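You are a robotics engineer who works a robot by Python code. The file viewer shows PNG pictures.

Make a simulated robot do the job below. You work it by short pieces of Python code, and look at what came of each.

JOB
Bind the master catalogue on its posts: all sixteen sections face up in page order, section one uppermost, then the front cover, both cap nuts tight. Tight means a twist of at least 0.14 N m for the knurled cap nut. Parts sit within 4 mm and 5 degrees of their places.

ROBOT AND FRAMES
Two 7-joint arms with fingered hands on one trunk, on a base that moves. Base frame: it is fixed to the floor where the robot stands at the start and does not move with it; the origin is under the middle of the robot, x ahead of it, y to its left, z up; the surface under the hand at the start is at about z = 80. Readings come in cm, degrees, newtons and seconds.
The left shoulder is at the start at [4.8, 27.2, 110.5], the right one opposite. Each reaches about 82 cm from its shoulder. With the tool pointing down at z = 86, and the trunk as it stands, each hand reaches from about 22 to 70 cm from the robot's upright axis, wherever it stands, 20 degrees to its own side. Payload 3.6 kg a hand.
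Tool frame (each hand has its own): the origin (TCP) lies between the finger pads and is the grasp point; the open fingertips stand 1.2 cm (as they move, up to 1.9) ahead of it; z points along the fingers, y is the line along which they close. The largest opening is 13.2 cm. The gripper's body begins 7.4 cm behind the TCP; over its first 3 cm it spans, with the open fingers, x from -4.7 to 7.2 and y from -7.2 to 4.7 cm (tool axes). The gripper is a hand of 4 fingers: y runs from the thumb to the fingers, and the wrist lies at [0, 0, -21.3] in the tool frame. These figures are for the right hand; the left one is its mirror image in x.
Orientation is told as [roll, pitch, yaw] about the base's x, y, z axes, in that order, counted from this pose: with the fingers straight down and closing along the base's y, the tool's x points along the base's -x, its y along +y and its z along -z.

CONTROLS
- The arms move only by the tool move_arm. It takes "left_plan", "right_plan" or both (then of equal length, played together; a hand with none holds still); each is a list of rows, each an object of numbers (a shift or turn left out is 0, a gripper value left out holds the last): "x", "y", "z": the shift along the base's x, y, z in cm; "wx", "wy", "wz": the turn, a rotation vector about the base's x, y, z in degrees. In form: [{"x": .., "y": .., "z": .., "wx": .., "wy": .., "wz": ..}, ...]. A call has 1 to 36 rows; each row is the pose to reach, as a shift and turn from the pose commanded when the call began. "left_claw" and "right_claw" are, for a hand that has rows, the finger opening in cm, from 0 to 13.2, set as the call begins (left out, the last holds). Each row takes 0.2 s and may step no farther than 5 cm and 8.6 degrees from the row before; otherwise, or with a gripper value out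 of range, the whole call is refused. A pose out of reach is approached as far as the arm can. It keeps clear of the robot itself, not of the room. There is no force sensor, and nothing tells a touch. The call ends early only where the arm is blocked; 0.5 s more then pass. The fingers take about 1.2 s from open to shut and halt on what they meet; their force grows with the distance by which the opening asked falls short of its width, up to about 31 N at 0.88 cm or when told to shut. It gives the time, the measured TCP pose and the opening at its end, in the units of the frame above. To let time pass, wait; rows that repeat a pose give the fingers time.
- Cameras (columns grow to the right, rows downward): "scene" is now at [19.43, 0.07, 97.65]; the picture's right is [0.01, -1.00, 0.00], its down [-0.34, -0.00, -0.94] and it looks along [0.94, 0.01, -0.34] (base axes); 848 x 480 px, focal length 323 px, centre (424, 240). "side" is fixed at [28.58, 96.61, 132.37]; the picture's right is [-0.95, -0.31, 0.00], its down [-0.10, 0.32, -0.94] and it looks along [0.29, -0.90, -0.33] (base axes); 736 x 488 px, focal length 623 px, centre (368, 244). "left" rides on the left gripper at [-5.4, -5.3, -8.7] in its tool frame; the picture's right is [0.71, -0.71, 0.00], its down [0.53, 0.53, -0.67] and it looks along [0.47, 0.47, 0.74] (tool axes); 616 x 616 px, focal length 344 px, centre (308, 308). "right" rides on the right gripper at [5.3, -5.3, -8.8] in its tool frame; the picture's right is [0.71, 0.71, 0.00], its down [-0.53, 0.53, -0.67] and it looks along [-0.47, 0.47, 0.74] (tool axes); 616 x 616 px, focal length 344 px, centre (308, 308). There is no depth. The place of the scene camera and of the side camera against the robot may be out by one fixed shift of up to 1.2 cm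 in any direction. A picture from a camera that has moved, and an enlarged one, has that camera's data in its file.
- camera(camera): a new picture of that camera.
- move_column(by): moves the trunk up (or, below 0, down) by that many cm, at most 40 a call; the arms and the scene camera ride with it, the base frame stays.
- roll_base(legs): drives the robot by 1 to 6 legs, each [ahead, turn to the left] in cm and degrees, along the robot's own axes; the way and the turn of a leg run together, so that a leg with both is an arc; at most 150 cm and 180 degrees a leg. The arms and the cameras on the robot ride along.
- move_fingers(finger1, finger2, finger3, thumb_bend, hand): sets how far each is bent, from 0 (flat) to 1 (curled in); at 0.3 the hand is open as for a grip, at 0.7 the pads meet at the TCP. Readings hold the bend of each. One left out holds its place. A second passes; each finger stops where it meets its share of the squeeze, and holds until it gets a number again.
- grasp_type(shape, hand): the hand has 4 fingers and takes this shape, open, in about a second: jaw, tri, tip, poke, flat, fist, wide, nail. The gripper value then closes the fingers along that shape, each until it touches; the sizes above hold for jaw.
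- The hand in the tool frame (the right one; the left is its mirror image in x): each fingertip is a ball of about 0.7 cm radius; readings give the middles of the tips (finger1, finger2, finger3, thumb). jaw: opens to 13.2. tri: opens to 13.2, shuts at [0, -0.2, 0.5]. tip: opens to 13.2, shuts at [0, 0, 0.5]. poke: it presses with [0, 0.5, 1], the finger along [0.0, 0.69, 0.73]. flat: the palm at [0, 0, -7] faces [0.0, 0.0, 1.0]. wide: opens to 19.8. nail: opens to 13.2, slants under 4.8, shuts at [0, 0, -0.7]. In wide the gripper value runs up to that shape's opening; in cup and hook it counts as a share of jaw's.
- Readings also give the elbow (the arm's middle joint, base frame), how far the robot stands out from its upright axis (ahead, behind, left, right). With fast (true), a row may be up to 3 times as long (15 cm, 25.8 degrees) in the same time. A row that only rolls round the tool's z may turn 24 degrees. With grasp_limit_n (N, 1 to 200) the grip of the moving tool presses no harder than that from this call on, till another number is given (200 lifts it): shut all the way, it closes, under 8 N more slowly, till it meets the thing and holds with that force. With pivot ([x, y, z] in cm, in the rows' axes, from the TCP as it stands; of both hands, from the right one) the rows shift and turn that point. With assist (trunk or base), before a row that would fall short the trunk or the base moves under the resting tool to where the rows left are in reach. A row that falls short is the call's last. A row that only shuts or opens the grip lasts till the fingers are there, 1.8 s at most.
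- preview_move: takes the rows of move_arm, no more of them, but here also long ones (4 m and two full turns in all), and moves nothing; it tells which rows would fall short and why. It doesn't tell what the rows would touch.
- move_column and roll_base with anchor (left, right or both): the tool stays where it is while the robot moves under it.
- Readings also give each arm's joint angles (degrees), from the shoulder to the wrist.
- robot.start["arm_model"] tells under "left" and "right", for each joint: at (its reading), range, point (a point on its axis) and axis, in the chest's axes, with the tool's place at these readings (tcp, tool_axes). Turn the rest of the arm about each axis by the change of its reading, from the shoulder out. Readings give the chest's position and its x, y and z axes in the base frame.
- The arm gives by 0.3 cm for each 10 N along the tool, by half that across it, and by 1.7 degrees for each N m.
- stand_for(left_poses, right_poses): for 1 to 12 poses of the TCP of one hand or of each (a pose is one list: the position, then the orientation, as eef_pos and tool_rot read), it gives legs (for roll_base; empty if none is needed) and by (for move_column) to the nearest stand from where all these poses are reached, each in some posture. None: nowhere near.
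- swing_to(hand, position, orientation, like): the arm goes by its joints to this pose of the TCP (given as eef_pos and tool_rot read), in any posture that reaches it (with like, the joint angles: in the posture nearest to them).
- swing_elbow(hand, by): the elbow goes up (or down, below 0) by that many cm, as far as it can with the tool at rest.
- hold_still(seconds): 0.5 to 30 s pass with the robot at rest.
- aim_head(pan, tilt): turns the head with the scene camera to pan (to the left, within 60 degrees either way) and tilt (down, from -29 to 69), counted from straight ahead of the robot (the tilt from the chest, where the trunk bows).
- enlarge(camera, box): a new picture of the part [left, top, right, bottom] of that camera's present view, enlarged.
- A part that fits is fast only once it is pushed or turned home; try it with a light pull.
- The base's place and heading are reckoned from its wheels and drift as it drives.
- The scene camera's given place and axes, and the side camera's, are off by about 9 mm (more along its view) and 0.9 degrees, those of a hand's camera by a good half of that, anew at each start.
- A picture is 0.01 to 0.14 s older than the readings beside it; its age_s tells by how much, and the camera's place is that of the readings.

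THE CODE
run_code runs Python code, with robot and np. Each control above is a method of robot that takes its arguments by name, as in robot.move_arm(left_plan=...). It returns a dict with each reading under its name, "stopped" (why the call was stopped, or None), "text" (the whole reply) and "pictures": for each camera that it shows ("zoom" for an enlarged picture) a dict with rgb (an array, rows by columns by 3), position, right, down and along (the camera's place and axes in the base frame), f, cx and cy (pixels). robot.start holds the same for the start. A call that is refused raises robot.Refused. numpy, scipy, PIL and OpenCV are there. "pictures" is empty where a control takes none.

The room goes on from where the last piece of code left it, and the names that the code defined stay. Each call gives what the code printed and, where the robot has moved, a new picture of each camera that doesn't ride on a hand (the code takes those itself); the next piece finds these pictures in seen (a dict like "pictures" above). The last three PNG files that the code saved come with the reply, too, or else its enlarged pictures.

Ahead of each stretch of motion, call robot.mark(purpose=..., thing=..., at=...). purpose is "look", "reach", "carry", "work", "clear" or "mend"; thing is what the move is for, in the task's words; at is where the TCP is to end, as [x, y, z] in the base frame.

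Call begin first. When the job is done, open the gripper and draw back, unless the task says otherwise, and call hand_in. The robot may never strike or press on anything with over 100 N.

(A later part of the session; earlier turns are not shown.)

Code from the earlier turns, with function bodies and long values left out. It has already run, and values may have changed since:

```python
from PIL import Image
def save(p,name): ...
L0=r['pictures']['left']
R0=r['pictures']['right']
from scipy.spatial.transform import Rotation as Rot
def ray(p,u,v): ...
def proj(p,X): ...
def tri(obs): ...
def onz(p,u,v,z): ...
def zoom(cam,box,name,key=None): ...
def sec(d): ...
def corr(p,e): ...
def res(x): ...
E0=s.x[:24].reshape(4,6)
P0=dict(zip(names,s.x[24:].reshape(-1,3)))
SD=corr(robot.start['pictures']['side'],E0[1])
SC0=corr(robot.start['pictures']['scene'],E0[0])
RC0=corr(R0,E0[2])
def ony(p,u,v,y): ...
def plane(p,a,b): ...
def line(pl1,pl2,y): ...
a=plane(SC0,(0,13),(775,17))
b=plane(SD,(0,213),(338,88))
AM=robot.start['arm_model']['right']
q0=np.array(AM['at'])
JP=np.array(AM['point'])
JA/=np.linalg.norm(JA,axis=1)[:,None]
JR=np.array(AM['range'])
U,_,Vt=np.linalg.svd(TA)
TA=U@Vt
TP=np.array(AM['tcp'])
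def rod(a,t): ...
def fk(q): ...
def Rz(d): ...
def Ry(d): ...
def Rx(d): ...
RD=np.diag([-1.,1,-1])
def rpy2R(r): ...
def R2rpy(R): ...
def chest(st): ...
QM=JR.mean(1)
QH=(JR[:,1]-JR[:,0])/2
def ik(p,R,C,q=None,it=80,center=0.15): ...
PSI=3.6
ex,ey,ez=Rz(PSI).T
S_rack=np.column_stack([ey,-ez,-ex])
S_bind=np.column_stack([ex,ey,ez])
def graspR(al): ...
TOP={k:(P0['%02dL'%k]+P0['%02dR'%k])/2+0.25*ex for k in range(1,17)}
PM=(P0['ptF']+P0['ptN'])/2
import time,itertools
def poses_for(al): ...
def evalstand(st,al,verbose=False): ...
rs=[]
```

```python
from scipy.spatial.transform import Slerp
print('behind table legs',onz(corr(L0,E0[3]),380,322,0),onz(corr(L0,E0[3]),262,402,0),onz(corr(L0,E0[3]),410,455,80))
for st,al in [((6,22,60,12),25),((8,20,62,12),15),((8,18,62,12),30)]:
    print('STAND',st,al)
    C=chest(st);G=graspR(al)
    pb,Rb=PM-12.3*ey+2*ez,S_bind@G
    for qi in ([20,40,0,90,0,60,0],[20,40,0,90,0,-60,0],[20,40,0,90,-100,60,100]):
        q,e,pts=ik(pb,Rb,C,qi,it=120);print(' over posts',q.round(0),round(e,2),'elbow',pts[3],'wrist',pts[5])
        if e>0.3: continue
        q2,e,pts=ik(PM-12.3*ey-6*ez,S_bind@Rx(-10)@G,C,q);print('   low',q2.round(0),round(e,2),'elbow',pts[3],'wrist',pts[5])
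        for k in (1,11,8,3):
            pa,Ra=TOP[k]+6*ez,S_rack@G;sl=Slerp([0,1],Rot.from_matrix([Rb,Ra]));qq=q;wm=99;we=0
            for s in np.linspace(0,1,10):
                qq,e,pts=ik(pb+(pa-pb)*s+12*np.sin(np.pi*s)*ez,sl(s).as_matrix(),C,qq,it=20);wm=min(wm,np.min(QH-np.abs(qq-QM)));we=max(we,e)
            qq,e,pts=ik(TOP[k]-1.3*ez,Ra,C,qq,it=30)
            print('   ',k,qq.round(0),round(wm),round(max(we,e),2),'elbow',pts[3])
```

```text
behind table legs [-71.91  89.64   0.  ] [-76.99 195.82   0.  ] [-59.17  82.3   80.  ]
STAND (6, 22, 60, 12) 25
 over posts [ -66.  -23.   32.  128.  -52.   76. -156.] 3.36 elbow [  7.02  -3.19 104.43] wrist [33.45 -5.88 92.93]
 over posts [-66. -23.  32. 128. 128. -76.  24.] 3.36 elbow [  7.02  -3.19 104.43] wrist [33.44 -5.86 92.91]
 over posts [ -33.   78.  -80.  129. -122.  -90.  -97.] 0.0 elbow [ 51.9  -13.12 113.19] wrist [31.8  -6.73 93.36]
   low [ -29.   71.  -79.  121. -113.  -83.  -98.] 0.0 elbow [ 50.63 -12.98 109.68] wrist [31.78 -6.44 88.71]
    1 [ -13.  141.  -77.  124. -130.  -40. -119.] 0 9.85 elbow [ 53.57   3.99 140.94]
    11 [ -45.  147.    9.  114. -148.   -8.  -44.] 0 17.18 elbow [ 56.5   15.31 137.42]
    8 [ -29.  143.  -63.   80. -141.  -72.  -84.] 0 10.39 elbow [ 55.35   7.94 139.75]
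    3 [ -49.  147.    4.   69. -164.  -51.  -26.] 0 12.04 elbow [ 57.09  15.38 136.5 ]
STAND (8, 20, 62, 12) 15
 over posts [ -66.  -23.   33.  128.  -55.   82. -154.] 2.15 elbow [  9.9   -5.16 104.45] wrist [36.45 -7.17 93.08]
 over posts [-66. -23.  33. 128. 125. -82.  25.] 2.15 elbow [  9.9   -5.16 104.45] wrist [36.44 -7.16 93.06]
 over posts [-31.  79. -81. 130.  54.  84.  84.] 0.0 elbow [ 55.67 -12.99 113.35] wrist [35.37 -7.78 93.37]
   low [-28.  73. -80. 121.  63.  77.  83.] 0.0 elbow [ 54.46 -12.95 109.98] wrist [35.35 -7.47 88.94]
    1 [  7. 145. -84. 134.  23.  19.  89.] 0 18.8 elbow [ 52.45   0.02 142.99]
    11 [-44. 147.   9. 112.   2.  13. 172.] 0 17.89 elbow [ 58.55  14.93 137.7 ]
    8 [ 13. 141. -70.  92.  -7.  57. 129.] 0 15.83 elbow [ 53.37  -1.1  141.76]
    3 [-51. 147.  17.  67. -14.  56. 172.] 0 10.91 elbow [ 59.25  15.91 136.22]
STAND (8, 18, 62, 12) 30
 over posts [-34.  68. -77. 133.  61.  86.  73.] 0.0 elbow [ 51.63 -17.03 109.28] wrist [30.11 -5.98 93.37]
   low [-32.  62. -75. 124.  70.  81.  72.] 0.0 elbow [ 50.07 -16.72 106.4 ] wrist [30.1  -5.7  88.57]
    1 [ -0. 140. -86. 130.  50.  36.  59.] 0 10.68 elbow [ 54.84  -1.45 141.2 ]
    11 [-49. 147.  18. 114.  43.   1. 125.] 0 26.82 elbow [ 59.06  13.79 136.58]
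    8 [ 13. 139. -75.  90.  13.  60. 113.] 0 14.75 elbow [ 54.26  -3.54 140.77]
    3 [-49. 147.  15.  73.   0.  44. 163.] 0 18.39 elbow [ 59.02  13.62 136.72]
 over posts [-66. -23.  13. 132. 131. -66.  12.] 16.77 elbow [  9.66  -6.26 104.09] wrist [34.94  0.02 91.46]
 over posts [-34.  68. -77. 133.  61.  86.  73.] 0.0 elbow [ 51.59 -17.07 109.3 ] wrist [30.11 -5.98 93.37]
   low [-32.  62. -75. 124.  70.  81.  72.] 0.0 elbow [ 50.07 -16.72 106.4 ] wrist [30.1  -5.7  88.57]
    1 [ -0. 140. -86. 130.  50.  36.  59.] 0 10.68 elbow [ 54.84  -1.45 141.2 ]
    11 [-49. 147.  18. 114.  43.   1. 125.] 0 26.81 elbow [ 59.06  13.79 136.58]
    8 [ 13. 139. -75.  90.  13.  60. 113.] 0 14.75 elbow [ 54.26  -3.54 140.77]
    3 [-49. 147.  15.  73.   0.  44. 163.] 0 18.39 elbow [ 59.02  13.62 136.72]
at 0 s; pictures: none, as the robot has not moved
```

```python
KA=[np.array([[0,-a[2],a[1]],[a[2],0,-a[0]],[-a[1],a[0],0]]) for a in JA]
def fkb(q):
    n=len(q);R=np.tile(np.eye(3),(n,1,1));t=np.zeros((n,3));pts=np.zeros((n,7,3));axs=np.zeros((n,7,3))
    for i in range(7):
        pts[:,i]=R@JP[i]+t;axs[:,i]=R@JA[i]
        th=np.radians(q[:,i]-q0[i])[:,None,None]
        Ri=np.eye(3)+np.sin(th)*KA[i]+(1-np.cos(th))*(KA[i]@KA[i])
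        t=t+np.einsum('nij,nj->ni',R,JP[i]-Ri@JP[i]);R=R@Ri
    return R@TP+t,R@TA,pts,axs
def ikb(p,R,q,it=50,center=0.25):
    q=q.copy()
    for k in range(it):
        tp,tR,pts,axs=fkb(q)
        e=np.c_[(p-tp)/30,Rot.from_matrix(R@tR.transpose(0,2,1)).as_rotvec()]
        J=np.concatenate([np.cross(axs,tp[:,None]-pts)/30,axs],2).transpose(0,2,1)
        Jp=J.transpose(0,2,1)@np.linalg.inv(J@J.transpose(0,2,1)+0.002*np.eye(6))
        m=QH-np.abs(q-QM)
        g=-center*np.sign(q-QM)*np.exp(-m/15)*(k<it-5)
        dq=np.einsum('nij,nj->ni',Jp,e)+np.einsum('nij,nj->ni',np.eye(7)-Jp@J,g)
        dq*=np.minimum(1,0.3/(np.abs(dq).max(1)+1e-9))[:,None]
        q=np.clip(q+np.degrees(dq),JR[:,0],JR[:,1])
    tp,tR,pts,axs=fkb(q)
    return q,np.linalg.norm(p-tp,axis=1)+30*Rot.from_matrix(R@tR.transpose(0,2,1)).magnitude(),pts
cands=[]
for x,y,hd,h,al in itertools.product((4,8,12),(8,14,20,26,32,38),(20,30,40,50,60),(0,6,12,18,24),(0,15,30)):
    C=chest((x,y,hd,h));sh=C[0]+C[1]@np.array([1.9,-27.2,1.9])
    d=[np.linalg.norm(p-21.3*R[:,2]-sh) for p,R in poses_for(al)]
    if max(d)>59.5 or min(d)<25: continue
    cands.append((x,y,hd,h,al,max(d)))
print(len(cands))
t=time.time()
def tochest(cands,f):
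    ps=[];Rs=[]
    for c in cands:
        cp,cR=chest(c[:4]);p,R=f(c[4]);ps.append(cR.T@(p-cp));Rs.append(cR.T@R)
    return np.array(ps),np.array(Rs)
GR={al:graspR(al) for al in (0,15,30)}
RES={}
for name,seed in (('A',[-20,20,0,100,-40,80,-120]),('B',[-20,20,0,100,120,-80,30])):
    p,R=tochest(cands,lambda al:(PM-12.3*ey+2*ez,S_bind@GR[al]))
    qb,e,_=ikb(p,R,np.tile(np.array(seed,float),(len(cands),1)))
    mg=lambda q,e:(QH-np.abs(q-QM)).min(1)-20*np.maximum(e-0.05,0)
    M=[mg(qb,e)]
    p2,R2=tochest(cands,lambda al:(PM-12.3*ey-6*ez,S_bind@Rx(-10)@GR[al]))
    q,e,_=ikb(p2,R2,qb,it=20);M.append(mg(q,e))
    for k in (1,11,8,3):
        pa,Ra=tochest(cands,lambda al:(TOP[k]+8*ez,S_rack@GR[al]))
        rv=Rot.from_matrix(Ra@R.transpose(0,2,1)).as_rotvec();q=qb;m=np.full(len(cands),99.)
        for s in np.linspace(0.15,1,6):
            q,e,_=ikb(p+(pa-p)*s+np.array([0,0,8])*np.sin(np.pi*s),Rot.from_rotvec(rv*s).as_matrix()@R,q,it=11);m=np.minimum(m,mg(q,e))
        q,e,_=ikb(pa-np.array([0,0,9.3]),Ra,q,it=11);m=np.minimum(m,mg(q,e));M.append(m)
    M=np.array(M).T;RES[name]=(M,qb)
    o=np.argsort(-M.min(1))[:14]
    for i in o:print(name,cands[i][:5],round(cands[i][5],1),M[i].round(0),qb[i].round(0))
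print(time.time()-t)
```

```text
441
A (12, 14, 60, 24, 0) 56.9 [ 3. -9.  1.  1.  5.  4.] [ -54.  -11.   17.  108.  -65.   79. -169.]
A (12, 20, 50, 24, 0) 57.2 [  7.   2.   6.   4. -16.   8.] [ -50.   -4.   19.  106.  -65.   84. -165.]
A (12, 14, 50, 24, 15) 57.9 [  1. -39.   1.   2. -19.   3.] [ -54.  -13.    9.  110.  -65.   67. -171.]
A (12, 20, 60, 24, 0) 52.7 [  2. -27.   2. -40. -36.   4.] [ -55.  -13.   28.  103.  -63.   91. -170.]
A (12, 26, 40, 24, 0) 57.9 [ 10.   4.  12.   8. -88.  12.] [ -45.    5.   20.  103.  -64.   89. -162.]
A (12, 20, 50, 18, 0) 57.8 [ 10.  10.   3. -89. -26.   2.] [ -56.   -3.   18.  120.  -63.   81. -158.]
A (12, 14, 60, 24, 15) 53.4 [-26. -82. -10. -91. -43. -25.] [ -59.  -23.   18.  108.  -63.   75. -172.]
A (12, 20, 40, 24, 15) 58.6 [  6.   0.   7.   5. -91.   7.] [ -50.   -5.   12.  109.  -66.   72. -166.]
A (12, 8, 60, 24, 15) 57.6 [-34. -78. -92.   1.   1.   1.] [ -57.  -22.    9.  111.  -66.   64. -172.]
A (8, 20, 60, 24, 0) 55.8 [  7.   1.  10.   5. -93.  11.] [ -50.   -9.   31.  102.  -61.   90. -165.]
A (12, 26, 50, 24, 0) 53.3 [  6.  -4.   7.   2. -94.   9.] [ -50.   -4.   28.  101.  -63.   95. -166.]
A (8, 20, 60, 18, 0) 56.3 [ 10.   9.   8. -16. -95.   6.] [ -56.  -10.   31.  115.  -59.   87. -158.]
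A (12, 20, 40, 18, 15) 58.9 [ 10.   8.   1. -98. -74.   1.] [ -56.   -2.    9.  123.  -65.   67. -159.]
A (12, 26, 50, 18, 0) 53.9 [ 10.   8.   6. -58. -98.   3.] [ -56.   -5.   29.  114.  -59.   93. -158.]
B (4, 32, 40, 24, 15) 58.7 [23. 27. 23. 17. 20. 23.] [-43.  11.  25.  96. 129. -81.  17.]
B (8, 38, 30, 24, 15) 57.2 [26. 30. 26. 17. 17. 23.] [-40.  19.  21.  92. 131. -85.  16.]
B (4, 38, 40, 24, 15) 58.0 [23. 28. 21. 20. 16. 22.] [-43.  14.  31.  87. 132. -90.  15.]
B (12, 38, 20, 24, 15) 58.3 [29. 34. 29. 16. 15. 24.] [-37.  25.  12.  95. 129. -82.  17.]
B (8, 32, 40, 24, 0) 57.6 [22. 27. 21. 15. 19. 17.] [-44.  21.  17.  94. 131. -86.  12.]
B (4, 38, 40, 24, 0) 58.2 [20. 25. 20. 23. 15. 16.] [-40.  28.  22.  81. 136. -95.  11.]
B (8, 38, 30, 24, 30) 58.7 [22. 26. 23. 14. 15. 21.] [-44.   8.  26.  97. 129. -78.  16.]
B (12, 38, 30, 24, 0) 55.7 [25. 30. 23. 14. 18. 18.] [-41.  30.  11.  90. 134. -90.  10.]
B (12, 32, 30, 24, 0) 59.0 [26. 31. 20. 14. 16. 19.] [-40.  27.   7.  98. 130. -82.  13.]
B (4, 32, 40, 24, 30) 58.2 [19. 24. 20. 14. 19. 19.] [-47.   1.  26. 101. 130. -72.  14.]
B (4, 20, 60, 24, 0) 58.9 [16. 20. 13. 13. 14. 15.] [-50.   5.  23.  99. 130. -79.  12.]
B (12, 38, 20, 24, 30) 57.9 [24. 28. 27. 13. 16. 19.] [-42.  13.  17. 100. 128. -75.  17.]
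B (4, 32, 50, 24, 0) 56.6 [19. 24. 16. 17. 13. 15.] [-47.  16.  26.  88. 133. -92.  11.]
B (4, 32, 50, 24, 15) 54.5 [17. 22. 16. 13. 16. 19.] [-49.   3.  33.  92. 131. -87.  13.]
6.872117280960083
at 0 s; pictures: none, as the robot has not moved
```

```python
robot.mark(purpose='look',thing='floor under the bench',at=[45.07,-7.47,126.18])
r=robot.aim_head(pan=15,tilt=69);print(r['text'])
```

```text
t: 1.6
left_eef_pos: [43.33, 29.37, 124.6]
left_tool_rot: [-0.1, 0.1, 0.1]
left_gripper_width: 13.18
left_shape: jaw
left_bend: [0.3, 0.3, 0.3, 0.3]
left_fingertips: [[-7.26, -0.01, 0.49], [-0.08, 7.24, 0.54], [7.34, 0.07, 0.5], [-0.01, -7.29, 0.56]]
left_joint angles: [139.2, 65.4, -97.9, 70.7, -51.4, 115.2, -53.3]
left_elbow: [21.34, 42.2, 132.07]
right_eef_pos: [45.08, -7.46, 126.15]
right_tool_rot: [0.0, 0.2, -0.1]
right_gripper_width: 13.2
right_shape: jaw
right_bend: [0.3, 0.3, 0.3, 0.3]
right_fingertips: [[7.18, -0.07, 0.51], [0.01, 7.2, 0.54], [-7.15, -0.03, 0.54], [-0.04, -7.25, 0.54]]
right_joint angles: [141.3, 30.0, -96.4, 41.7, 136.1, -115.3, -44.3]
right_elbow: [26.17, -24.03, 133.21]
trunk travel left (down, up): [-34.9, 32.7]
robot x, y, heading: [0.21, 0.06, 0.0]
stands out: [53.1, 25.0, 50.0, 33.5]
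chest position: [1.51, 0.04, 107.17]
chest axes: [[0.998, -0.0001, -0.0639], [0.0001, 1.0, 0.0], [0.0639, 0.0, 0.998]]
head pan, tilt: [15.0, 68.8]
at 2 s; pictures: scene, side
```

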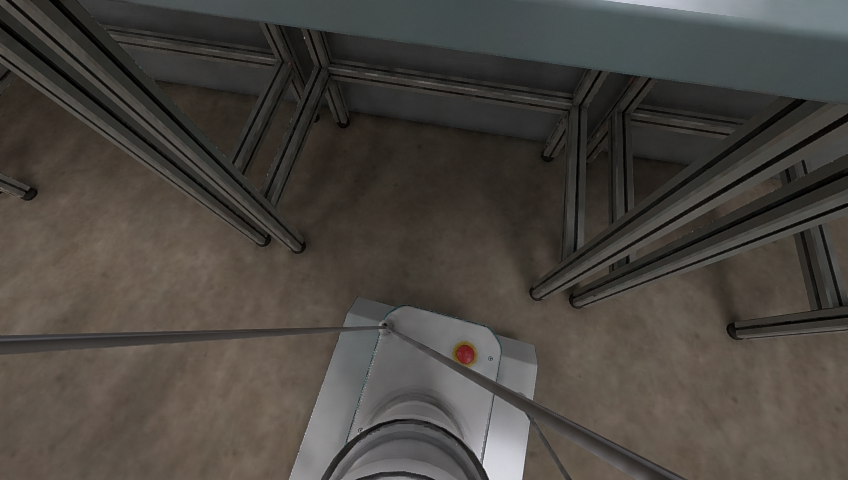

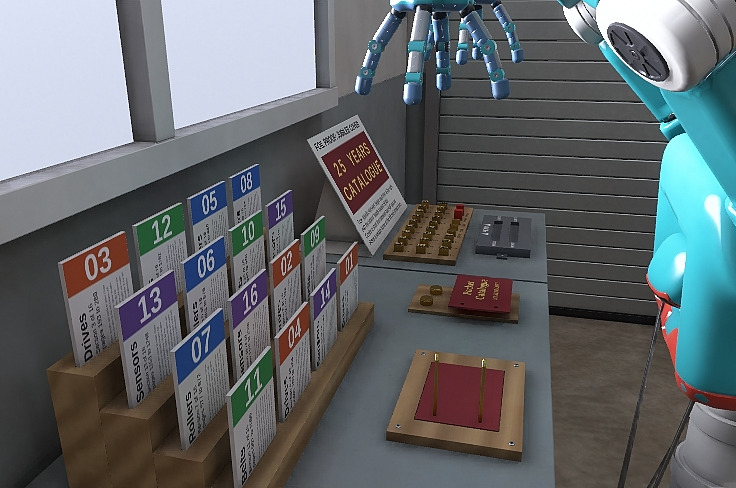

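```python
p=seen['scene'];print({a:b for a,b in p.items() if a!='rgb'})
for n,uv in dict(legL=(298,248),legL2=(262,241),legR=(536,294),legR2=(576,301),rearL=(343,123),rearR=(548,157)).items(): print(n,onz(p,*uv,0))
for n,uv in dict(cL=(357,298),cR=(535,345),cL2=(349,310),cR2=(536,362),sideL=(290,478),sideR=(522,478)).items(): print(n,[onz(p,*uv,z) for z in (5,10,15,20)])
for n,uv in dict(wire=(386,327),fr=(490,328),fl=(400,307)).items(): print(n,[onz(p,*uv,z) for z in (20,25,30,35)])
print('edge bottom',[onz(p,u,v,z) for u,v in ((60,0),(848,104)) for z in (76,77)],'top',[onz(p,u,v,80) for u,v in ((560,0),(848,35))])
```

```text
{'position': array([14.05,  1.68, 89.46]), 'right': array([ 0.26, -0.97, -0.  ]), 'down': array([-0.9 , -0.24, -0.36]), 'along': array([ 0.35,  0.09, -0.93]), 'f': 323.2, 'cx': 424.0, 'cy': 240.0, 'age_s': 0.016}
legL [35.52 45.8   0.  ]
legL2 [34.81 56.99  0.  ]
legR [ 40.01 -23.68   0.  ]
legR2 [ 40.93 -34.63   0.  ]
rearL [82.16 48.89  0.  ]
rearR [ 86.45 -21.24   0.  ]
cL [array([25.38, 22.9 ,  5.  ]), array([24.71, 21.65, 10.  ]), array([24.04, 20.39, 15.  ]), array([23.37, 19.13, 20.  ])]
cR [array([ 25.73, -23.78,   5.  ]), array([ 25.04, -22.27,  10.  ]), array([ 24.35, -20.77,  15.  ]), array([ 23.66, -19.26,  20.  ])]
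cL2 [array([21.9 , 23.87,  5.  ]), array([21.43, 22.56, 10.  ]), array([20.97, 21.25, 15.  ]), array([20.5 , 19.93, 20.  ])]
cR2 [array([ 21.84, -24.57,   5.  ]), array([ 21.38, -23.01,  10.  ]), array([ 20.92, -21.46,  15.  ]), array([ 20.46, -19.91,  20.  ])]
sideL [array([-15.66,  23.99,   5.  ]), array([-13.9 ,  22.67,  10.  ]), array([-12.14,  21.35,  15.  ]), array([-10.38,  20.03,  20.  ])]
sideR [array([ -2.57, -24.88,   5.  ]), array([ -1.59, -23.3 ,  10.  ]), array([ -0.6 , -21.73,  15.  ]), array([  0.38, -20.16,  20.  ])]
wire [array([19.19, 11.28, 20.  ]), array([18.82, 10.59, 25.  ]), array([18.45,  9.9 , 30.  ]), array([18.08,  9.21, 35.  ])]
fr [array([24.6 , -9.73, 20.  ]), array([23.84, -8.91, 25.  ]), array([23.08, -8.09, 30.  ]), array([22.32, -7.27, 35.  ])]
fl [array([23.92,  9.63, 20.  ]), array([23.21,  9.06, 25.  ]), array([22.5 ,  8.49, 30.  ]), array([21.79,  7.92, 35.  ])]
edge bottom [array([28.78, 29.27, 76.  ]), array([27.69, 27.22, 77.  ]), array([ 32.45, -16.81,  76.  ]), array([ 31.09, -15.43,  77.  ])] top [array([30.1 , -0.23, 80.  ]), array([ 30.99, -12.05,  80.  ])]
at 2 s; pictures: none, as the robot has not moved
```

```python
LEGS=np.array([[35.5,45.8],[34.8,57],[40,-23.7]])
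def legclear(x,y,hd):
    d=(LEGS-[x,y])@Rz(hd)[:2,:2]
    return np.linalg.norm(np.maximum(np.abs(d)-[25,22],0),axis=1).min()-2.8
GR={al:graspR(al) for al in (0,10,15,20,25,30)}
def search(cands,top=20,seed=[-20,20,0,100,120,-80,30]):
    p,R=tochest(cands,lambda al:(PM-12.3*ey+2*ez,S_bind@GR[al]))
    qb,e,_=ikb(p,R,np.tile(np.array(seed,float),(len(cands),1)))
    mg=lambda q,e:(QH-np.abs(q-QM)).min(1)-20*np.maximum(e-0.05,0)
    M=[mg(qb,e)]
    p2,R2=tochest(cands,lambda al:(PM-12.3*ey-6*ez,S_bind@Rx(-10)@GR[al]))
    q,e,_=ikb(p2,R2,qb,it=20);M.append(mg(q,e))
    for k in (1,11,8,3):
        pa,Ra=tochest(cands,lambda al:(TOP[k]+8*ez,S_rack@GR[al]))
        rv=Rot.from_matrix(Ra@R.transpose(0,2,1)).as_rotvec();q=qb;m=np.full(len(cands),99.)
        for s in np.linspace(0.15,1,6):
            q,e,_=ikb(p+(pa-p)*s+np.array([0,0,8])*np.sin(np.pi*s),Rot.from_rotvec(rv*s).as_matrix()@R,q,it=11);m=np.minimum(m,mg(q,e))
        q,e,_=ikb(pa-np.array([0,0,9.3]),Ra,q,it=11);m=np.minimum(m,mg(q,e));M.append(m)
    M=np.array(M).T
    o=np.argsort(-M.min(1))[:top]
    for i in o:print(cands[i][:5],np.round(cands[i][5:],1),M[i].round(0),qb[i].round(0))
cands=[]
for x,y,hd,h,al in itertools.product((0,2,4,6,8,10),(22,26,30,34,38,42),(25,32,39,46,53),(20,25,30),(10,20,30)):
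    lc=legclear(x,y,hd)
    if lc<3: continue
    C=chest((x,y,hd,h));sh=C[0]+C[1]@np.array([1.9,-27.2,1.9])
    d=[np.linalg.norm(p-21.3*R[:,2]-sh) for p,R in poses_for(al)]
    if max(d)>59.5 or min(d)<25: continue
    cands.append((x,y,hd,h,al,max(d),lc))
print(len(cands));search(cands,30)
```

```text
275
(2, 30, 46, 30, 20) [59.1  6.8] [27. 31. 24. 23. 23. 28.] [-39.   6.  26.  81. 131. -81.   6.]
(4, 34, 39, 30, 20) [58.7  4.1] [29. 35. 27. 24. 22. 29.] [-37.  11.  24.  79. 131. -83.   7.]
(4, 30, 46, 30, 10) [58.5  5.4] [27. 33. 23. 22. 23. 25.] [-39.  12.  22.  79. 131. -85.   5.]
(2, 30, 46, 30, 30) [59.5  6.8] [23. 25. 23. 22. 23. 25.] [-42.   0.  28.  85. 133. -75.   4.]
(4, 30, 39, 30, 30) [59.4  6.6] [26. 28. 25. 22. 23. 27.] [-40.   3.  21.  87. 131. -71.   5.]
(0, 30, 53, 30, 20) [58.9  6.2] [26. 29. 22. 23. 21. 25.] [-40.   4.  34.  77. 132. -85.   6.]
(2, 34, 46, 30, 20) [59.1  4. ] [27. 32. 24. 25. 21. 27.] [-39.   8.  31.  76. 132. -87.   6.]
(2, 26, 53, 30, 10) [59.2  8.2] [25. 31. 20. 22. 23. 25.] [-41.   8.  25.  81. 131. -83.   5.]
(4, 30, 46, 30, 20) [57.3  5.4] [24. 30. 22. 20. 23. 25.] [-42.   5.  25.  82. 132. -81.   4.]
(2, 34, 46, 30, 10) [58.5  4. ] [24. 28. 24. 26. 20. 24.] [-37.  16.  26.  71. 133. -91.   5.]
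(6, 30, 39, 30, 20) [58.5  5.1] [26. 32. 25. 20. 26. 27.] [-40.   9.  18.  85. 130. -77.   5.]
(2, 26, 53, 30, 20) [57.9  8.2] [23. 26. 19. 20. 21. 23.] [-43.   1.  27.  84. 133. -78.   3.]
(4, 26, 46, 30, 20) [59.1  8.3] [24. 29. 22. 19. 24. 26.] [-42.   4.  20.  87. 131. -74.   4.]
(0, 30, 53, 30, 10) [59.2  6.2] [26. 30. 21. 25. 19. 24.] [-39.  11.  30.  73. 132. -89.   5.]
(0, 26, 53, 30, 30) [59.2  9.4] [19. 21. 21. 22. 22. 23.] [-43.  -4.  29.  86. 135. -72.   3.]
(2, 30, 53, 30, 20) [57.  5.] [23. 28. 19. 21. 21. 22.] [-43.   2.  32.  79. 133. -85.   4.]
(8, 30, 32, 30, 30) [59.   3.9] [25. 30. 25. 19. 25. 24.] [-41.   6.  13.  90. 130. -69.   3.]
(2, 30, 53, 30, 10) [57.4  5. ] [25. 30. 19. 22. 20. 24.] [-41.  10.  28.  75. 133. -89.   3.]
(4, 34, 39, 25, 10) [59.1  4.1] [26. 31. 25. 21. 19. 21.] [-40.  17.  24.  89. 131. -86.  15.]
(2, 30, 53, 30, 30) [58.7  5. ] [19. 21. 19. 19. 20. 21.] [-45.  -4.  33.  82. 135. -79.   2.]
(4, 30, 46, 30, 30) [57.6  5.4] [22. 24. 20. 19. 21. 22.] [-44.  -1.  26.  85. 134. -75.   2.]
(6, 30, 39, 30, 30) [57.7  5.1] [23. 27. 22. 18. 24. 24.] [-43.   3.  19.  88. 132. -72.   3.]
(8, 30, 39, 30, 10) [58.2  3.5] [27. 33. 24. 18. 26. 26.] [-39.  15.  14.  83. 130. -82.   4.]
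(6, 26, 39, 30, 30) [59.4  7.6] [23. 26. 22. 18. 24. 23.] [-43.   2.  13.  91. 133. -65.   1.]
(6, 26, 46, 30, 10) [58.8  6.9] [25. 31. 21. 18. 23. 25.] [-41.  10.  16.  85. 130. -79.   4.]
(6, 30, 46, 30, 10) [56.8  4.1] [24. 31. 20. 18. 22. 24.] [-42.  11.  20.  80. 131. -85.   3.]
(6, 34, 32, 25, 20) [59.2  3.5] [26. 30. 27. 18. 18. 25.] [-40.  13.  20.  95. 128. -78.  16.]
(4, 34, 39, 25, 20) [57.9  4.1] [23. 28. 24. 18. 19. 26.] [-43.   9.  27.  93. 130. -81.  15.]
(4, 26, 46, 30, 30) [58.1  8.3] [22. 23. 20. 18. 21. 23.] [-44.  -1.  20.  89. 134. -68.   0.]
(2, 26, 53, 30, 30) [57.4  8.2] [18. 20. 18. 18. 19. 21.] [-45.  -5.  27.  87. 136. -72.   0.]
at 2 s; pictures: none, as the robot has not moved
```

```python
robot.mark(purpose='reach',thing='section 16',at=[45.1,-7.5,154.2])
r=robot.move_column(by=28);print(r['text'])
```

```text
t: 5.4
left_eef_pos: [43.41, 29.37, 152.53]
left_tool_rot: [-0.1, 0.1, 0.1]
left_gripper_width: 13.18
left_shape: jaw
left_bend: [0.3, 0.3, 0.3, 0.3]
left_fingertips: [[-7.26, -0.01, 0.49], [-0.08, 7.24, 0.54], [7.34, 0.07, 0.5], [-0.01, -7.29, 0.56]]
left_joint angles: [133.6, 62.6, -96.8, 67.0, -52.5, 115.3, -55.4]
left_elbow: [21.07, 41.5, 160.02]
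right_eef_pos: [45.16, -7.4, 154.1]
right_tool_rot: [0.0, 0.2, -0.1]
right_gripper_width: 13.2
right_shape: jaw
right_bend: [0.3, 0.3, 0.3, 0.3]
right_fingertips: [[7.18, -0.07, 0.51], [0.01, 7.2, 0.54], [-7.15, -0.03, 0.54], [-0.04, -7.25, 0.54]]
right_joint angles: [139.0, 25.5, -105.5, 34.6, 142.3, -115.0, -50.6]
right_elbow: [24.29, -22.0, 161.0]
trunk travel left (down, up): [-62.9, 4.7]
robot x, y, heading: [0.21, 0.06, 0.0]
stands out: [53.2, 25.0, 49.2, 33.9]
chest position: [-0.0, 0.06, 135.2]
chest axes: [[1.0, -0.0001, -0.0016], [0.0001, 1.0, 0.0], [0.0016, 0.0, 1.0]]
head pan, tilt: [15.0, 68.8]
at 5 s; pictures: scene, side
```

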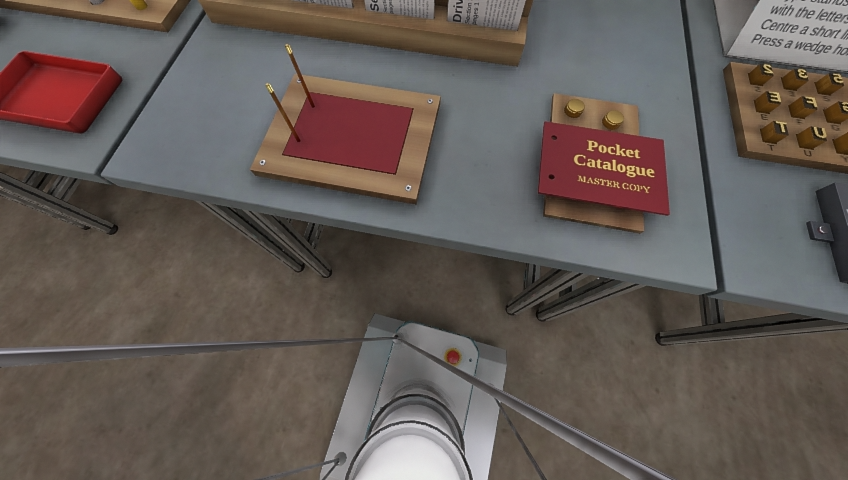

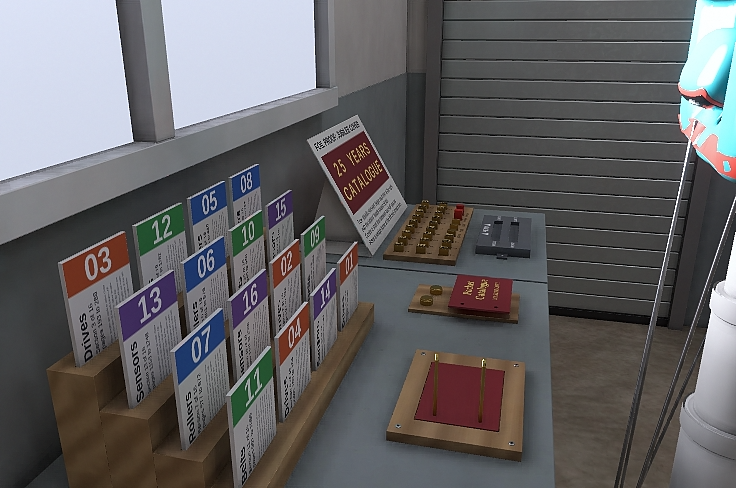

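```python
SCtop=seen['scene']
def chest(st):
    x,y,hd,h=st[:4]
    return np.array([x,y,107.2+h])+Rz(hd)@np.array([-0.2,0,0]),Rz(hd)@Ry(0.1)
cands=[]
for x,y,hd,h,al in itertools.product((2,3.5,5,6.5,8),(24,26,28,30,32,34),(38,42,46,50,54),(28,),(15,20,25)):
    lc=legclear(x,y,hd)
    if lc<3.5: continue
    C=chest((x,y,hd,h));sh=C[0]+C[1]@np.array([1.9,-27.2,1.9])
    d=[np.linalg.norm(p-21.3*R[:,2]-sh) for p,R in poses_for(al)]
    if max(d)>59.5 or min(d)<25: continue
    cands.append((x,y,hd,h,al,max(d),lc))
print(len(cands));search(cands,30)
```

```text
159
(3.5, 32, 42, 28, 25) [59.3  5.2] [22. 28. 22. 21. 21. 25.] [-44.   5.  26.  88. 129. -77.  10.]
(2, 32, 46, 28, 20) [59.4  5.4] [23. 28. 22. 23. 21. 25.] [-43.   7.  30.  85. 129. -82.  11.]
(3.5, 34, 42, 28, 20) [59.   3.9] [24. 29. 22. 22. 21. 26.] [-42.   9.  28.  84. 129. -83.  11.]
(3.5, 30, 46, 28, 15) [59.5  5.8] [22. 28. 20. 21. 22. 24.] [-44.   8.  25.  86. 129. -81.  10.]
(3.5, 32, 46, 28, 15) [58.6  4.4] [22. 28. 20. 21. 21. 24.] [-44.   9.  27.  84. 130. -84.  10.]
(5, 32, 42, 28, 15) [59.   4.1] [23. 28. 21. 20. 22. 25.] [-43.  11.  23.  86. 129. -82.  10.]
(6.5, 32, 38, 28, 15) [59.5  3.5] [24. 29. 23. 20. 23. 27.] [-42.  13.  19.  87. 129. -80.  10.]
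(3.5, 32, 46, 28, 20) [58.1  4.4] [21. 27. 20. 20. 21. 23.] [-45.   6.  29.  86. 130. -82.  10.]
(2, 30, 50, 28, 15) [59.1  5.8] [22. 27. 19. 21. 20. 23.] [-44.   7.  29.  84. 130. -83.  10.]
(3.5, 30, 46, 28, 20) [58.9  5.8] [21. 26. 20. 19. 21. 23.] [-45.   5.  26.  88. 129. -78.  10.]
(5, 32, 42, 28, 20) [58.4  4.1] [22. 27. 20. 19. 22. 24.] [-44.   7.  24.  88. 129. -80.  10.]
(2, 32, 50, 28, 20) [58.2  4.3] [21. 26. 19. 20. 19. 22.] [-45.   4.  33.  84. 130. -84.  10.]
(3.5, 32, 46, 28, 25) [58.2  4.4] [20. 26. 19. 19. 20. 21.] [-46.   2.  29.  87. 130. -79.   9.]
(2, 30, 50, 28, 20) [58.6  5.8] [21. 26. 19. 20. 20. 22.] [-45.   3.  30.  86. 130. -81.  10.]
(5, 30, 42, 28, 20) [59.3  5.4] [21. 27. 21. 19. 22. 24.] [-45.   7.  21.  90. 129. -76.  10.]
(2, 28, 50, 28, 20) [59.4  7.4] [20. 26. 19. 20. 20. 22.] [-46.   3.  27.  89. 130. -77.   9.]
(2, 34, 46, 28, 15) [59.2  4. ] [24. 30. 22. 23. 19. 25.] [-42.  11.  30.  80. 130. -87.  10.]
(2, 32, 50, 28, 15) [58.3  4.3] [22. 27. 19. 20. 19. 22.] [-44.   8.  31.  82. 130. -86.  10.]
(6.5, 32, 38, 28, 20) [58.9  3.5] [22. 28. 22. 19. 23. 25.] [-44.  10.  20.  89. 129. -78.  10.]
(3.5, 30, 46, 28, 25) [58.4  5.8] [20. 25. 19. 18. 20. 22.] [-46.   2.  26.  90. 130. -76.   9.]
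(2, 32, 50, 28, 25) [59.   4.3] [20. 26. 18. 19. 20. 21.] [-46.   0.  34.  85. 131. -81.   9.]
(5, 32, 42, 28, 25) [58.   4.1] [20. 26. 19. 18. 21. 22.] [-46.   4.  25.  89. 129. -77.   9.]
(3.5, 28, 46, 28, 25) [59.2  7.2] [19. 25. 18. 18. 20. 22.] [-47.   2.  23.  92. 130. -72.   8.]
(2, 30, 50, 28, 25) [58.4  5.8] [20. 25. 18. 19. 20. 21.] [-46.  -0.  31.  88. 131. -78.   9.]
(5, 30, 42, 28, 25) [58.8  5.4] [20. 26. 19. 18. 21. 23.] [-46.   4.  22.  91. 129. -74.   8.]
(5, 30, 46, 28, 15) [58.2  4.8] [20. 26. 18. 18. 20. 22.] [-46.   8.  24.  87. 129. -81.   9.]
(2, 28, 50, 28, 25) [58.9  7.4] [19. 25. 18. 19. 19. 21.] [-47.  -0.  28.  90. 131. -74.   8.]
(3.5, 28, 50, 28, 15) [58.7  6.4] [20. 25. 18. 18. 19. 21.] [-46.   5.  25.  88. 130. -80.   9.]
(6.5, 32, 38, 28, 25) [58.4  3.5] [21. 27. 20. 18. 22. 24.] [-45.   6.  21.  91. 129. -75.   9.]
(5, 28, 46, 28, 15) [59.1  6.2] [20. 26. 19. 18. 20. 23.] [-46.   7.  21.  90. 129. -78.   9.]
at 5 s; pictures: none, as the robot has not moved
```

```python
legs=[[0,98],[12.5,0],[19.7,-53]]
x,y,hd=0.21,0.06,0;mn=99
for a,t in legs:
    for i in range(50):
        hd+=t/100;x+=a/50*np.cos(np.radians(hd));y+=a/50*np.sin(np.radians(hd));hd+=t/100;mn=min(mn,legclear(x,y,hd))
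print(x,y,hd,mn)
assert mn>4
robot.mark(purpose='reach',thing='section 16',at=[41.5,57,154.1])
r=robot.roll_base(legs=legs);print(r['text'])
r=robot.aim_head(pan=-60,tilt=48);print(r['text'])
```

```text
4.500832616151072 30.461604702527694 44.99999999999993 4.9656047956189555
t: 13.9
left_eef_pos: [14.26, 81.04, 152.43]
left_tool_rot: [0.0, 0.2, 45.8]
left_gripper_width: 13.18
left_shape: jaw
left_bend: [0.3, 0.3, 0.3, 0.3]
left_fingertips: [[-7.26, -0.01, 0.49], [-0.08, 7.24, 0.54], [7.34, 0.07, 0.5], [-0.01, -7.29, 0.56]]
left_joint angles: [133.6, 62.7, -96.6, 67.2, -52.5, 115.3, -55.3]
left_elbow: [-10.32, 73.53, 160.07]
right_eef_pos: [42.05, 56.76, 154.3]
right_tool_rot: [0.0, 0.2, 45.7]
right_gripper_width: 13.2
right_shape: jaw
right_bend: [0.3, 0.3, 0.3, 0.3]
right_fingertips: [[7.18, -0.07, 0.51], [0.01, 7.2, 0.54], [-7.15, -0.03, 0.54], [-0.04, -7.25, 0.54]]
right_joint angles: [138.9, 25.5, -105.0, 34.5, 141.9, -115.2, -50.5]
right_elbow: [37.88, 31.8, 161.64]
trunk travel left (down, up): [-63.0, 4.6]
robot x, y, heading: [4.87, 29.8, 45.7]
stands out: [53.3, 25.0, 49.2, 33.9]
chest position: [5.08, 29.63, 135.2]
chest axes: [[0.6971, 0.717, -0.0023], [-0.717, 0.6971, 0.0001], [0.0017, 0.0016, 1.0]]
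head pan, tilt: [15.0, 68.8]
t: 15.7
left_eef_pos: [14.2, 80.93, 152.62]
left_tool_rot: [0.0, 0.2, 45.8]
left_gripper_width: 13.18
left_shape: jaw
left_bend: [0.3, 0.3, 0.3, 0.3]
left_fingertips: [[-7.26, -0.01, 0.49], [-0.08, 7.24, 0.54], [7.34, 0.07, 0.5], [-0.01, -7.29, 0.56]]
left_joint angles: [133.6, 62.7, -96.6, 67.1, -52.5, 115.3, -55.3]
left_elbow: [-10.32, 73.53, 160.07]
right_eef_pos: [41.74, 56.57, 154.2]
right_tool_rot: [0.0, 0.2, 45.7]
right_gripper_width: 13.2
right_shape: jaw
right_bend: [0.3, 0.3, 0.3, 0.3]
right_fingertips: [[7.18, -0.07, 0.51], [0.01, 7.2, 0.54], [-7.15, -0.03, 0.54], [-0.04, -7.25, 0.54]]
right_joint angles: [138.9, 25.5, -105.0, 34.5, 141.9, -115.2, -50.5]
right_elbow: [37.88, 31.8, 161.64]
trunk travel left (down, up): [-63.0, 4.6]
robot x, y, heading: [4.87, 29.8, 45.7]
stands out: [53.2, 25.0, 49.2, 33.9]
chest position: [5.0, 29.56, 135.21]
chest axes: [[0.6971, 0.717, -0.0014], [-0.717, 0.6971, 0.0], [0.001, 0.0011, 1.0]]
head pan, tilt: [-59.9, 48.0]
at 16 s; pictures: scene, side
```

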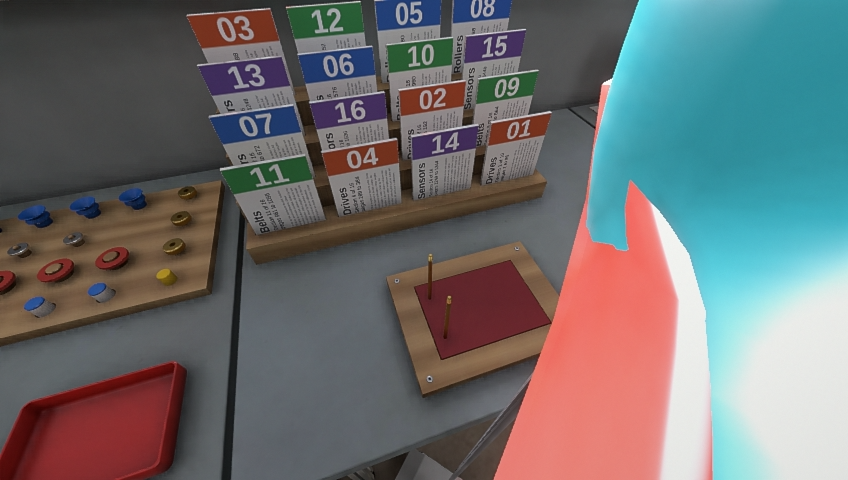

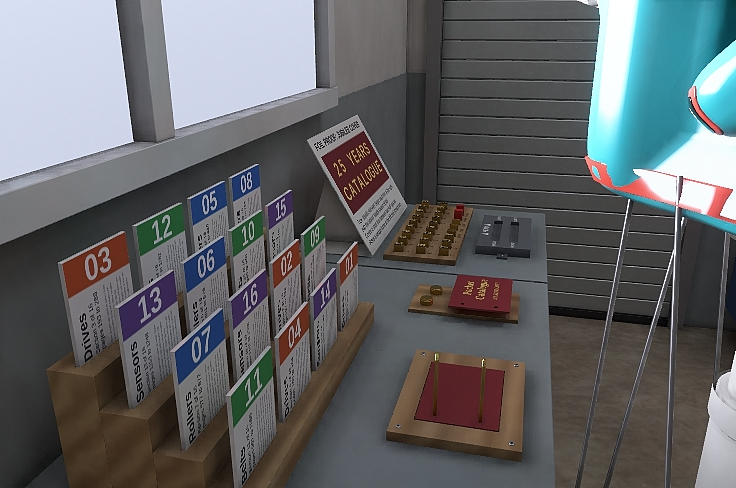

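```python
LAST=r
def upd(r):
    global LAST;LAST=r;return r
def meas(r=None):
    r=r or LAST;return np.array(r['right_eef_pos'],float),rpy2R(r['right_tool_rot'])
def CH(r=None):
    r=r or LAST;A=np.array(r['chest axes'],float).T;U,_,Vt=np.linalg.svd(A);return np.array(r['chest position'],float),U@Vt
def ikw(p,R,q,it=40):
    cp,cR=CH();q,e,pts=ikb((cR.T@(p-cp))[None],(cR.T@R)[None],np.array(q,float)[None],it=it);return q[0],e[0],pts[0]@cR.T+cp
def fkw(q):
    cp,cR=CH();tp,tR,pts,_=fk(np.array(q,float));return cR@tp+cp,cR@tR,pts@cR.T+cp
print(fkw(LAST['right_joint angles'])[0],meas()[0])
AL=20;G=graspR(AL)
pb,Rb=PM-12*ey+2*ez-1.5*ex,S_bind@G
qb,e,pts=ikw(pb,Rb,[-45,6,26,88,129,-80,10]);print(qb,e,pts[3],pts[5])
pa,Ra=TOP[16]+14*ez-1.5*ey-3*ex,S_rack@G
sl=Slerp([0,1],Rot.from_matrix([Rb,Ra]));q=qb
for s in np.linspace(0,1,8):
    q,e,pts=ikw(pb+(pa-pb)*s+6*np.sin(np.pi*s)*ez,sl(s).as_matrix(),q,it=15);print(q.round(0),round(e,2),pts[3],pts[5])
qa=q
for s in np.linspace(0,1,9):
    qq=np.array(LAST['right_joint angles'])*(1-s)+qa*s;p,R,pts=fkw(qq);print(p,pts[3],pts[5])
HP=[]
def handpic(name='h.png',box=None):
    r=robot.camera(camera='right') if box is None else robot.enlarge(camera='right',box=box)
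    p=r['pictures']['right' if box is None else 'zoom'];save(p,name);return p
r=robot.camera(camera='right');print(r.keys());save(r['pictures']['right'],'a.png')
for k,v in r['pictures']['right'].items():
    if k!='rgb': print(k,repr(np.array(v).tolist()))
```

```text
[ 41.67  56.51 154.34] [ 41.74  56.57 154.2 ]
[-48.76   2.93  22.83  90.16 129.5  -78.25   6.5 ] 1.4527934532184086e-12 [ 10.8   -5.1  112.92] [32.05 -7.13 93.36]
[-49.   3.  23.  90. 130. -78.   6.] 0.0 [ 10.82  -5.14 112.93] [32.05 -7.13 93.36]
[-49.  10.  24. 108. 121. -72.  13.] 0.0 [ 12.94  -8.22 113.98] [ 38.92  -5.37 101.53]
[-46.  20.  27. 120. 112. -69.  23.] 0.0 [ 17.98 -11.14 114.34] [ 45.26  -2.61 109.76]
[-39.  33.  30. 126. 106. -70.  31.] 0.0 [ 25.78 -13.23 115.19] [ 50.83   1.11 117.36]
[-31.  48.  29. 127. 101. -72.  36.] 0.0 [ 34.77 -13.71 117.9 ] [ 55.45   5.68 123.8 ]
[-20.  63.  23. 124.  99. -73.  36.] 0.0 [ 42.87 -12.34 122.54] [ 59.    10.88 128.76]
[ -6.  76.   9. 119.  96. -73.  32.] 0.0 [ 49.05  -9.35 128.04] [ 61.5   16.45 132.21]
[ 16.  82. -12. 114.  91. -76.  27.] 0.0 [ 53.26  -5.02 131.86] [ 63.03  22.12 134.32]
[ 41.67  56.51 154.34] [ 37.79  31.65 161.26] [ 41.68  56.48 175.62]
[ 46.58  57.03 144.94] [ 45.28  31.41 156.06] [ 50.43  58.16 165.84]
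[ 50.03  55.88 136.54] [ 51.41  29.25 149.84] [ 57.01  56.83 156.63]
[ 52.81  53.46 129.48] [ 55.78  25.25 143.4 ] [ 61.91  53.04 148.72]
[ 55.42  49.95 123.78] [ 58.21  19.72 137.58] [ 65.36  47.35 142.41]
[ 58.    45.42 119.36] [ 58.76  13.2  133.14] [ 67.28  40.46 137.86]
[ 60.32  40.07 116.27] [ 57.76   6.4  130.61] [ 67.49  33.29 135.13]
[ 61.98  34.44 114.62] [ 55.72   0.09 130.23] [ 66.    26.88 134.11]
[ 62.57  29.38 114.32] [ 53.26  -5.02 131.86] [ 63.03  22.12 134.32]
dict_keys(['stopped', 'text', 'taken', 'pictures'])
position [41.89, 49.09, 162.98]
right [-0.9999, -0.0113, 0.0012]
down [-0.0076, 0.7456, 0.6662]
along [-0.0084, 0.6662, -0.7457]
f 344.0
cx 308.0
cy 308.0
age_s 0.017
at 16 s; pictures: a.png
```

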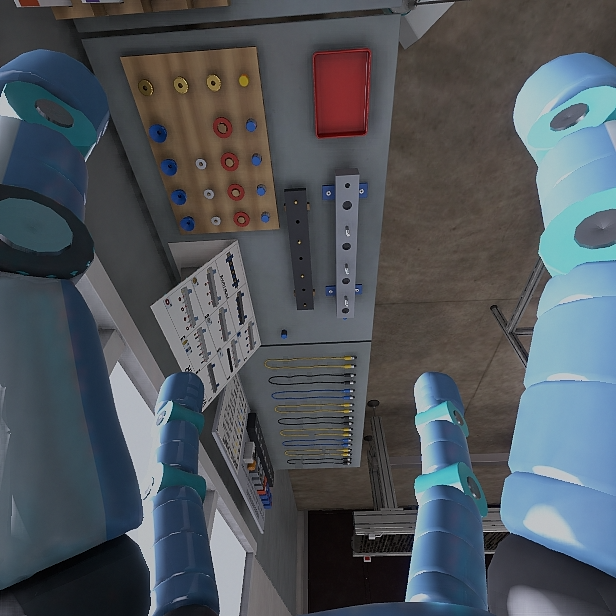

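```python
robot.mark(purpose='reach',thing='section 16',at=[float(v) for v in pa])
r=upd(robot.swing_to(hand='right',position=[float(v) for v in pa],orientation=[float(v) for v in R2rpy(Ra)],like=[float(v) for v in qa]))
print(r['text']);CMD=[pa.copy(),Ra.copy()]
H1=handpic('a.png');print({a:b for a,b in H1.items() if a!='rgb'},R2rpy(Ra))
```

```text
t: 20.8
left_eef_pos: [14.2, 80.9, 152.6]
left_tool_rot: [0.0, 0.2, 45.8]
left_gripper_width: 13.18
left_shape: jaw
left_bend: [0.3, 0.3, 0.3, 0.3]
left_fingertips: [[-7.26, -0.01, 0.49], [-0.08, 7.24, 0.54], [7.34, 0.07, 0.5], [-0.01, -7.29, 0.56]]
left_joint angles: [133.5, 62.6, -96.4, 67.0, -52.6, 115.5, -55.3]
left_elbow: [-10.32, 73.53, 160.07]
right_eef_pos: [62.54, 29.47, 114.34]
right_tool_rot: [14.4, 14.1, -39.7]
right_gripper_width: 13.2
right_shape: jaw
right_bend: [0.3, 0.3, 0.3, 0.3]
right_fingertips: [[7.18, -0.07, 0.51], [0.01, 7.2, 0.54], [-7.15, -0.03, 0.54], [-0.04, -7.25, 0.54]]
right_joint angles: [15.5, 82.7, -11.9, 114.2, 91.5, -76.2, 27.0]
right_elbow: [53.3, -5.07, 132.05]
trunk travel left (down, up): [-63.0, 4.6]
robot x, y, heading: [4.86, 29.8, 45.7]
stands out: [51.3, 25.0, 49.2, 65.6]
chest position: [5.01, 29.61, 135.18]
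chest axes: [[0.697, 0.7171, -0.0013], [-0.7171, 0.697, 0.0001], [0.0009, 0.0009, 1.0]]
head pan, tilt: [-60.0, 48.0]
{'position': array([ 55.34,  25.97, 122.42]), 'right': array([-0.06,  0.94,  0.34]), 'down': array([ 0.76, -0.18,  0.62]), 'along': array([ 0.65,  0.3 , -0.7 ]), 'f': 344.0, 'cx': 308.0, 'cy': 308.0, 'age_s': 0.033} [ 14.43  14.   -39.62]
at 21 s; pictures: scene, side, a.png
```

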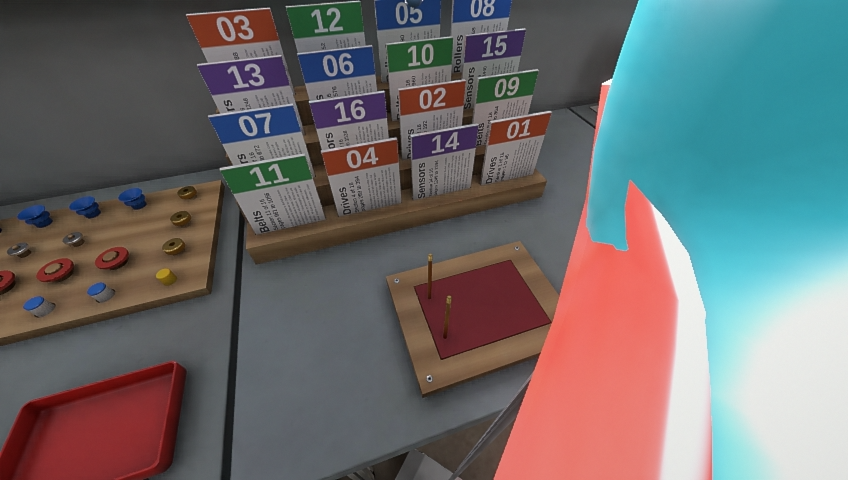

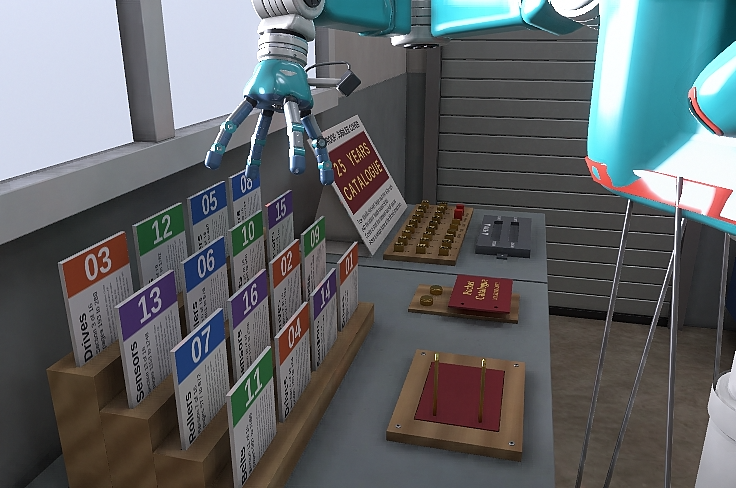

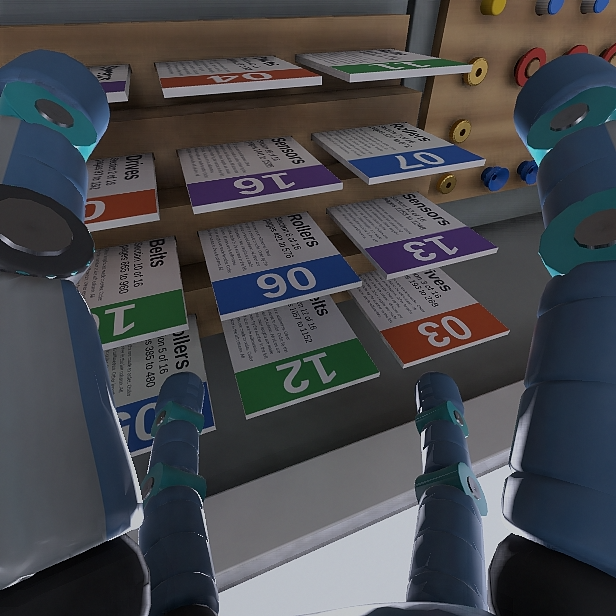

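```python
from scipy.ndimage import map_coordinates,gaussian_filter
from PIL import ImageDraw
def chroma(rgb):
    a=np.asarray(rgb,float);return (a.max(2)-a.min(2))/(a.max(2)+20)
def edgepts(img,A,B,w,sign=0,n=24,lo=0.08,hi=0.92,thr=0.0):
    # img float 2d or 3d; strongest step along the left normal of A->B. pixel centres at +0.5
    A=np.array(A,float);B=np.array(B,float);d=(B-A)/np.linalg.norm(B-A);nr=np.array([-d[1],d[0]]);ts=np.arange(-w,w+.01,.25);out=[]
    H,W=img.shape[:2]
    for s in np.linspace(lo,hi,n):
        c=A+(B-A)*s
        pp=c[None,None]+ts[:,None,None]*nr+np.array([-1,0,1])[None,:,None]*d
        if pp[...,0].min()<1 or pp[...,1].min()<1 or pp[...,0].max()>W-1 or pp[...,1].max()>H-1: continue
        co=[pp[...,1]-.5,pp[...,0]-.5]
        if img.ndim==2:
            g=np.gradient(gaussian_filter(map_coordinates(img,co,order=1).mean(1),3))*4;g=np.abs(g) if sign==0 else g*sign
        else:
            g=np.sqrt(sum((np.gradient(gaussian_filter(map_coordinates(img[...,k],co,order=1).mean(1),3))*4)**2 for k in range(3)))
        i=int(np.argmax(g))
        if 0<i<len(ts)-1 and g[i]>thr:
            o=0.5*(g[i-1]-g[i+1])/(g[i-1]-2*g[i]+g[i+1]-1e-12);out.append(c+(ts[i]+o*.25)*nr)
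    return np.array(out).reshape(-1,2)
def fitline(P,tol=0.7,frac=0.55,n0=24):
    if len(P)<6: return None
    best=None
    for i in range(len(P)):
        for j in range(i+3,len(P),2):
            d=P[j]-P[i];d/=np.linalg.norm(d);m=np.abs((P-P[i])@[-d[1],d[0]])<tol
            if best is None or m.sum()>best.sum():best=m
    if best.sum()<frac*n0: return None
    Q=P[best];c=Q.mean(0);d=np.linalg.svd(Q-c)[2][0];n=np.array([-d[1],d[0]]);return np.r_[n,-n@c]
def quad(img,C,w):
    C=np.array(C,float);cen=C.mean(0);L=[]
    for i in range(4):
        A,B=C[i],C[(i+1)%4];d=B-A;sg=np.sign(np.array([-d[1],d[0]])@(cen-A))
        L.append(fitline(edgepts(img,A,B,w,sign=sg,thr=0.03)))
    out=[]
    for i in range(4):
        if L[i-1] is None or L[i] is None: out.append(None)
        else: h=np.cross(L[i-1],L[i]);out.append(h[:2]/h[2])
    return out
def overlay(p,pts,name,lines=()):
    im=Image.fromarray(np.asarray(p['rgb']).astype(np.uint8));d=ImageDraw.Draw(im)
    for q in pts:
        if q is not None: d.ellipse([q[0]-2.5,q[1]-2.5,q[0]+1.5,q[1]+1.5],outline=(255,255,0))
    for a,b in lines: d.line([tuple(a),tuple(b)],fill=(0,255,255))
    im.save(name)
def band(k,P=None):
    P=P or P0;L,R=P['%02dL'%k],P['%02dR'%k];return np.array([L,R,R-3.2*ez,L-3.2*ez])
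overlay(H1,[q for k in range(1,17) for q in proj(H1,band(k))],'a.png')
S1=zoom('scene',[170,0,570,226],'b.png');overlay(S1,[q for k in range(1,17) for q in proj(S1,band(k))],'b.png')
D1=zoom('side',[40,160,390,440],'c.png');overlay(D1,[q for k in range(1,17) for q in proj(corr(D1,E0[1]),band(k))],'c.png')
print({a:b for a,b in D1.items() if a!='rgb'});print({a:b for a,b in S1.items() if a!='rgb'})
```

```text
{'position': array([ 28.58,  96.61, 132.37]), 'right': array([-0.95, -0.31,  0.  ]), 'down': array([-0.1 ,  0.32, -0.94]), 'along': array([ 0.29, -0.9 , -0.33]), 'f': 1085.6, 'cx': 634.7, 'cy': 146.4, 'age_s': 0.036}
{'position': array([ 19.5 ,  32.58, 120.81]), 'right': array([-0.24, -0.97,  0.  ]), 'down': array([-0.72,  0.18, -0.67]), 'along': array([ 0.65, -0.16, -0.74]), 'f': 685.1, 'cx': 538.5, 'cy': 508.8, 'age_s': 0.043}
at 21 s; pictures: a.png, b.png, c.png
```

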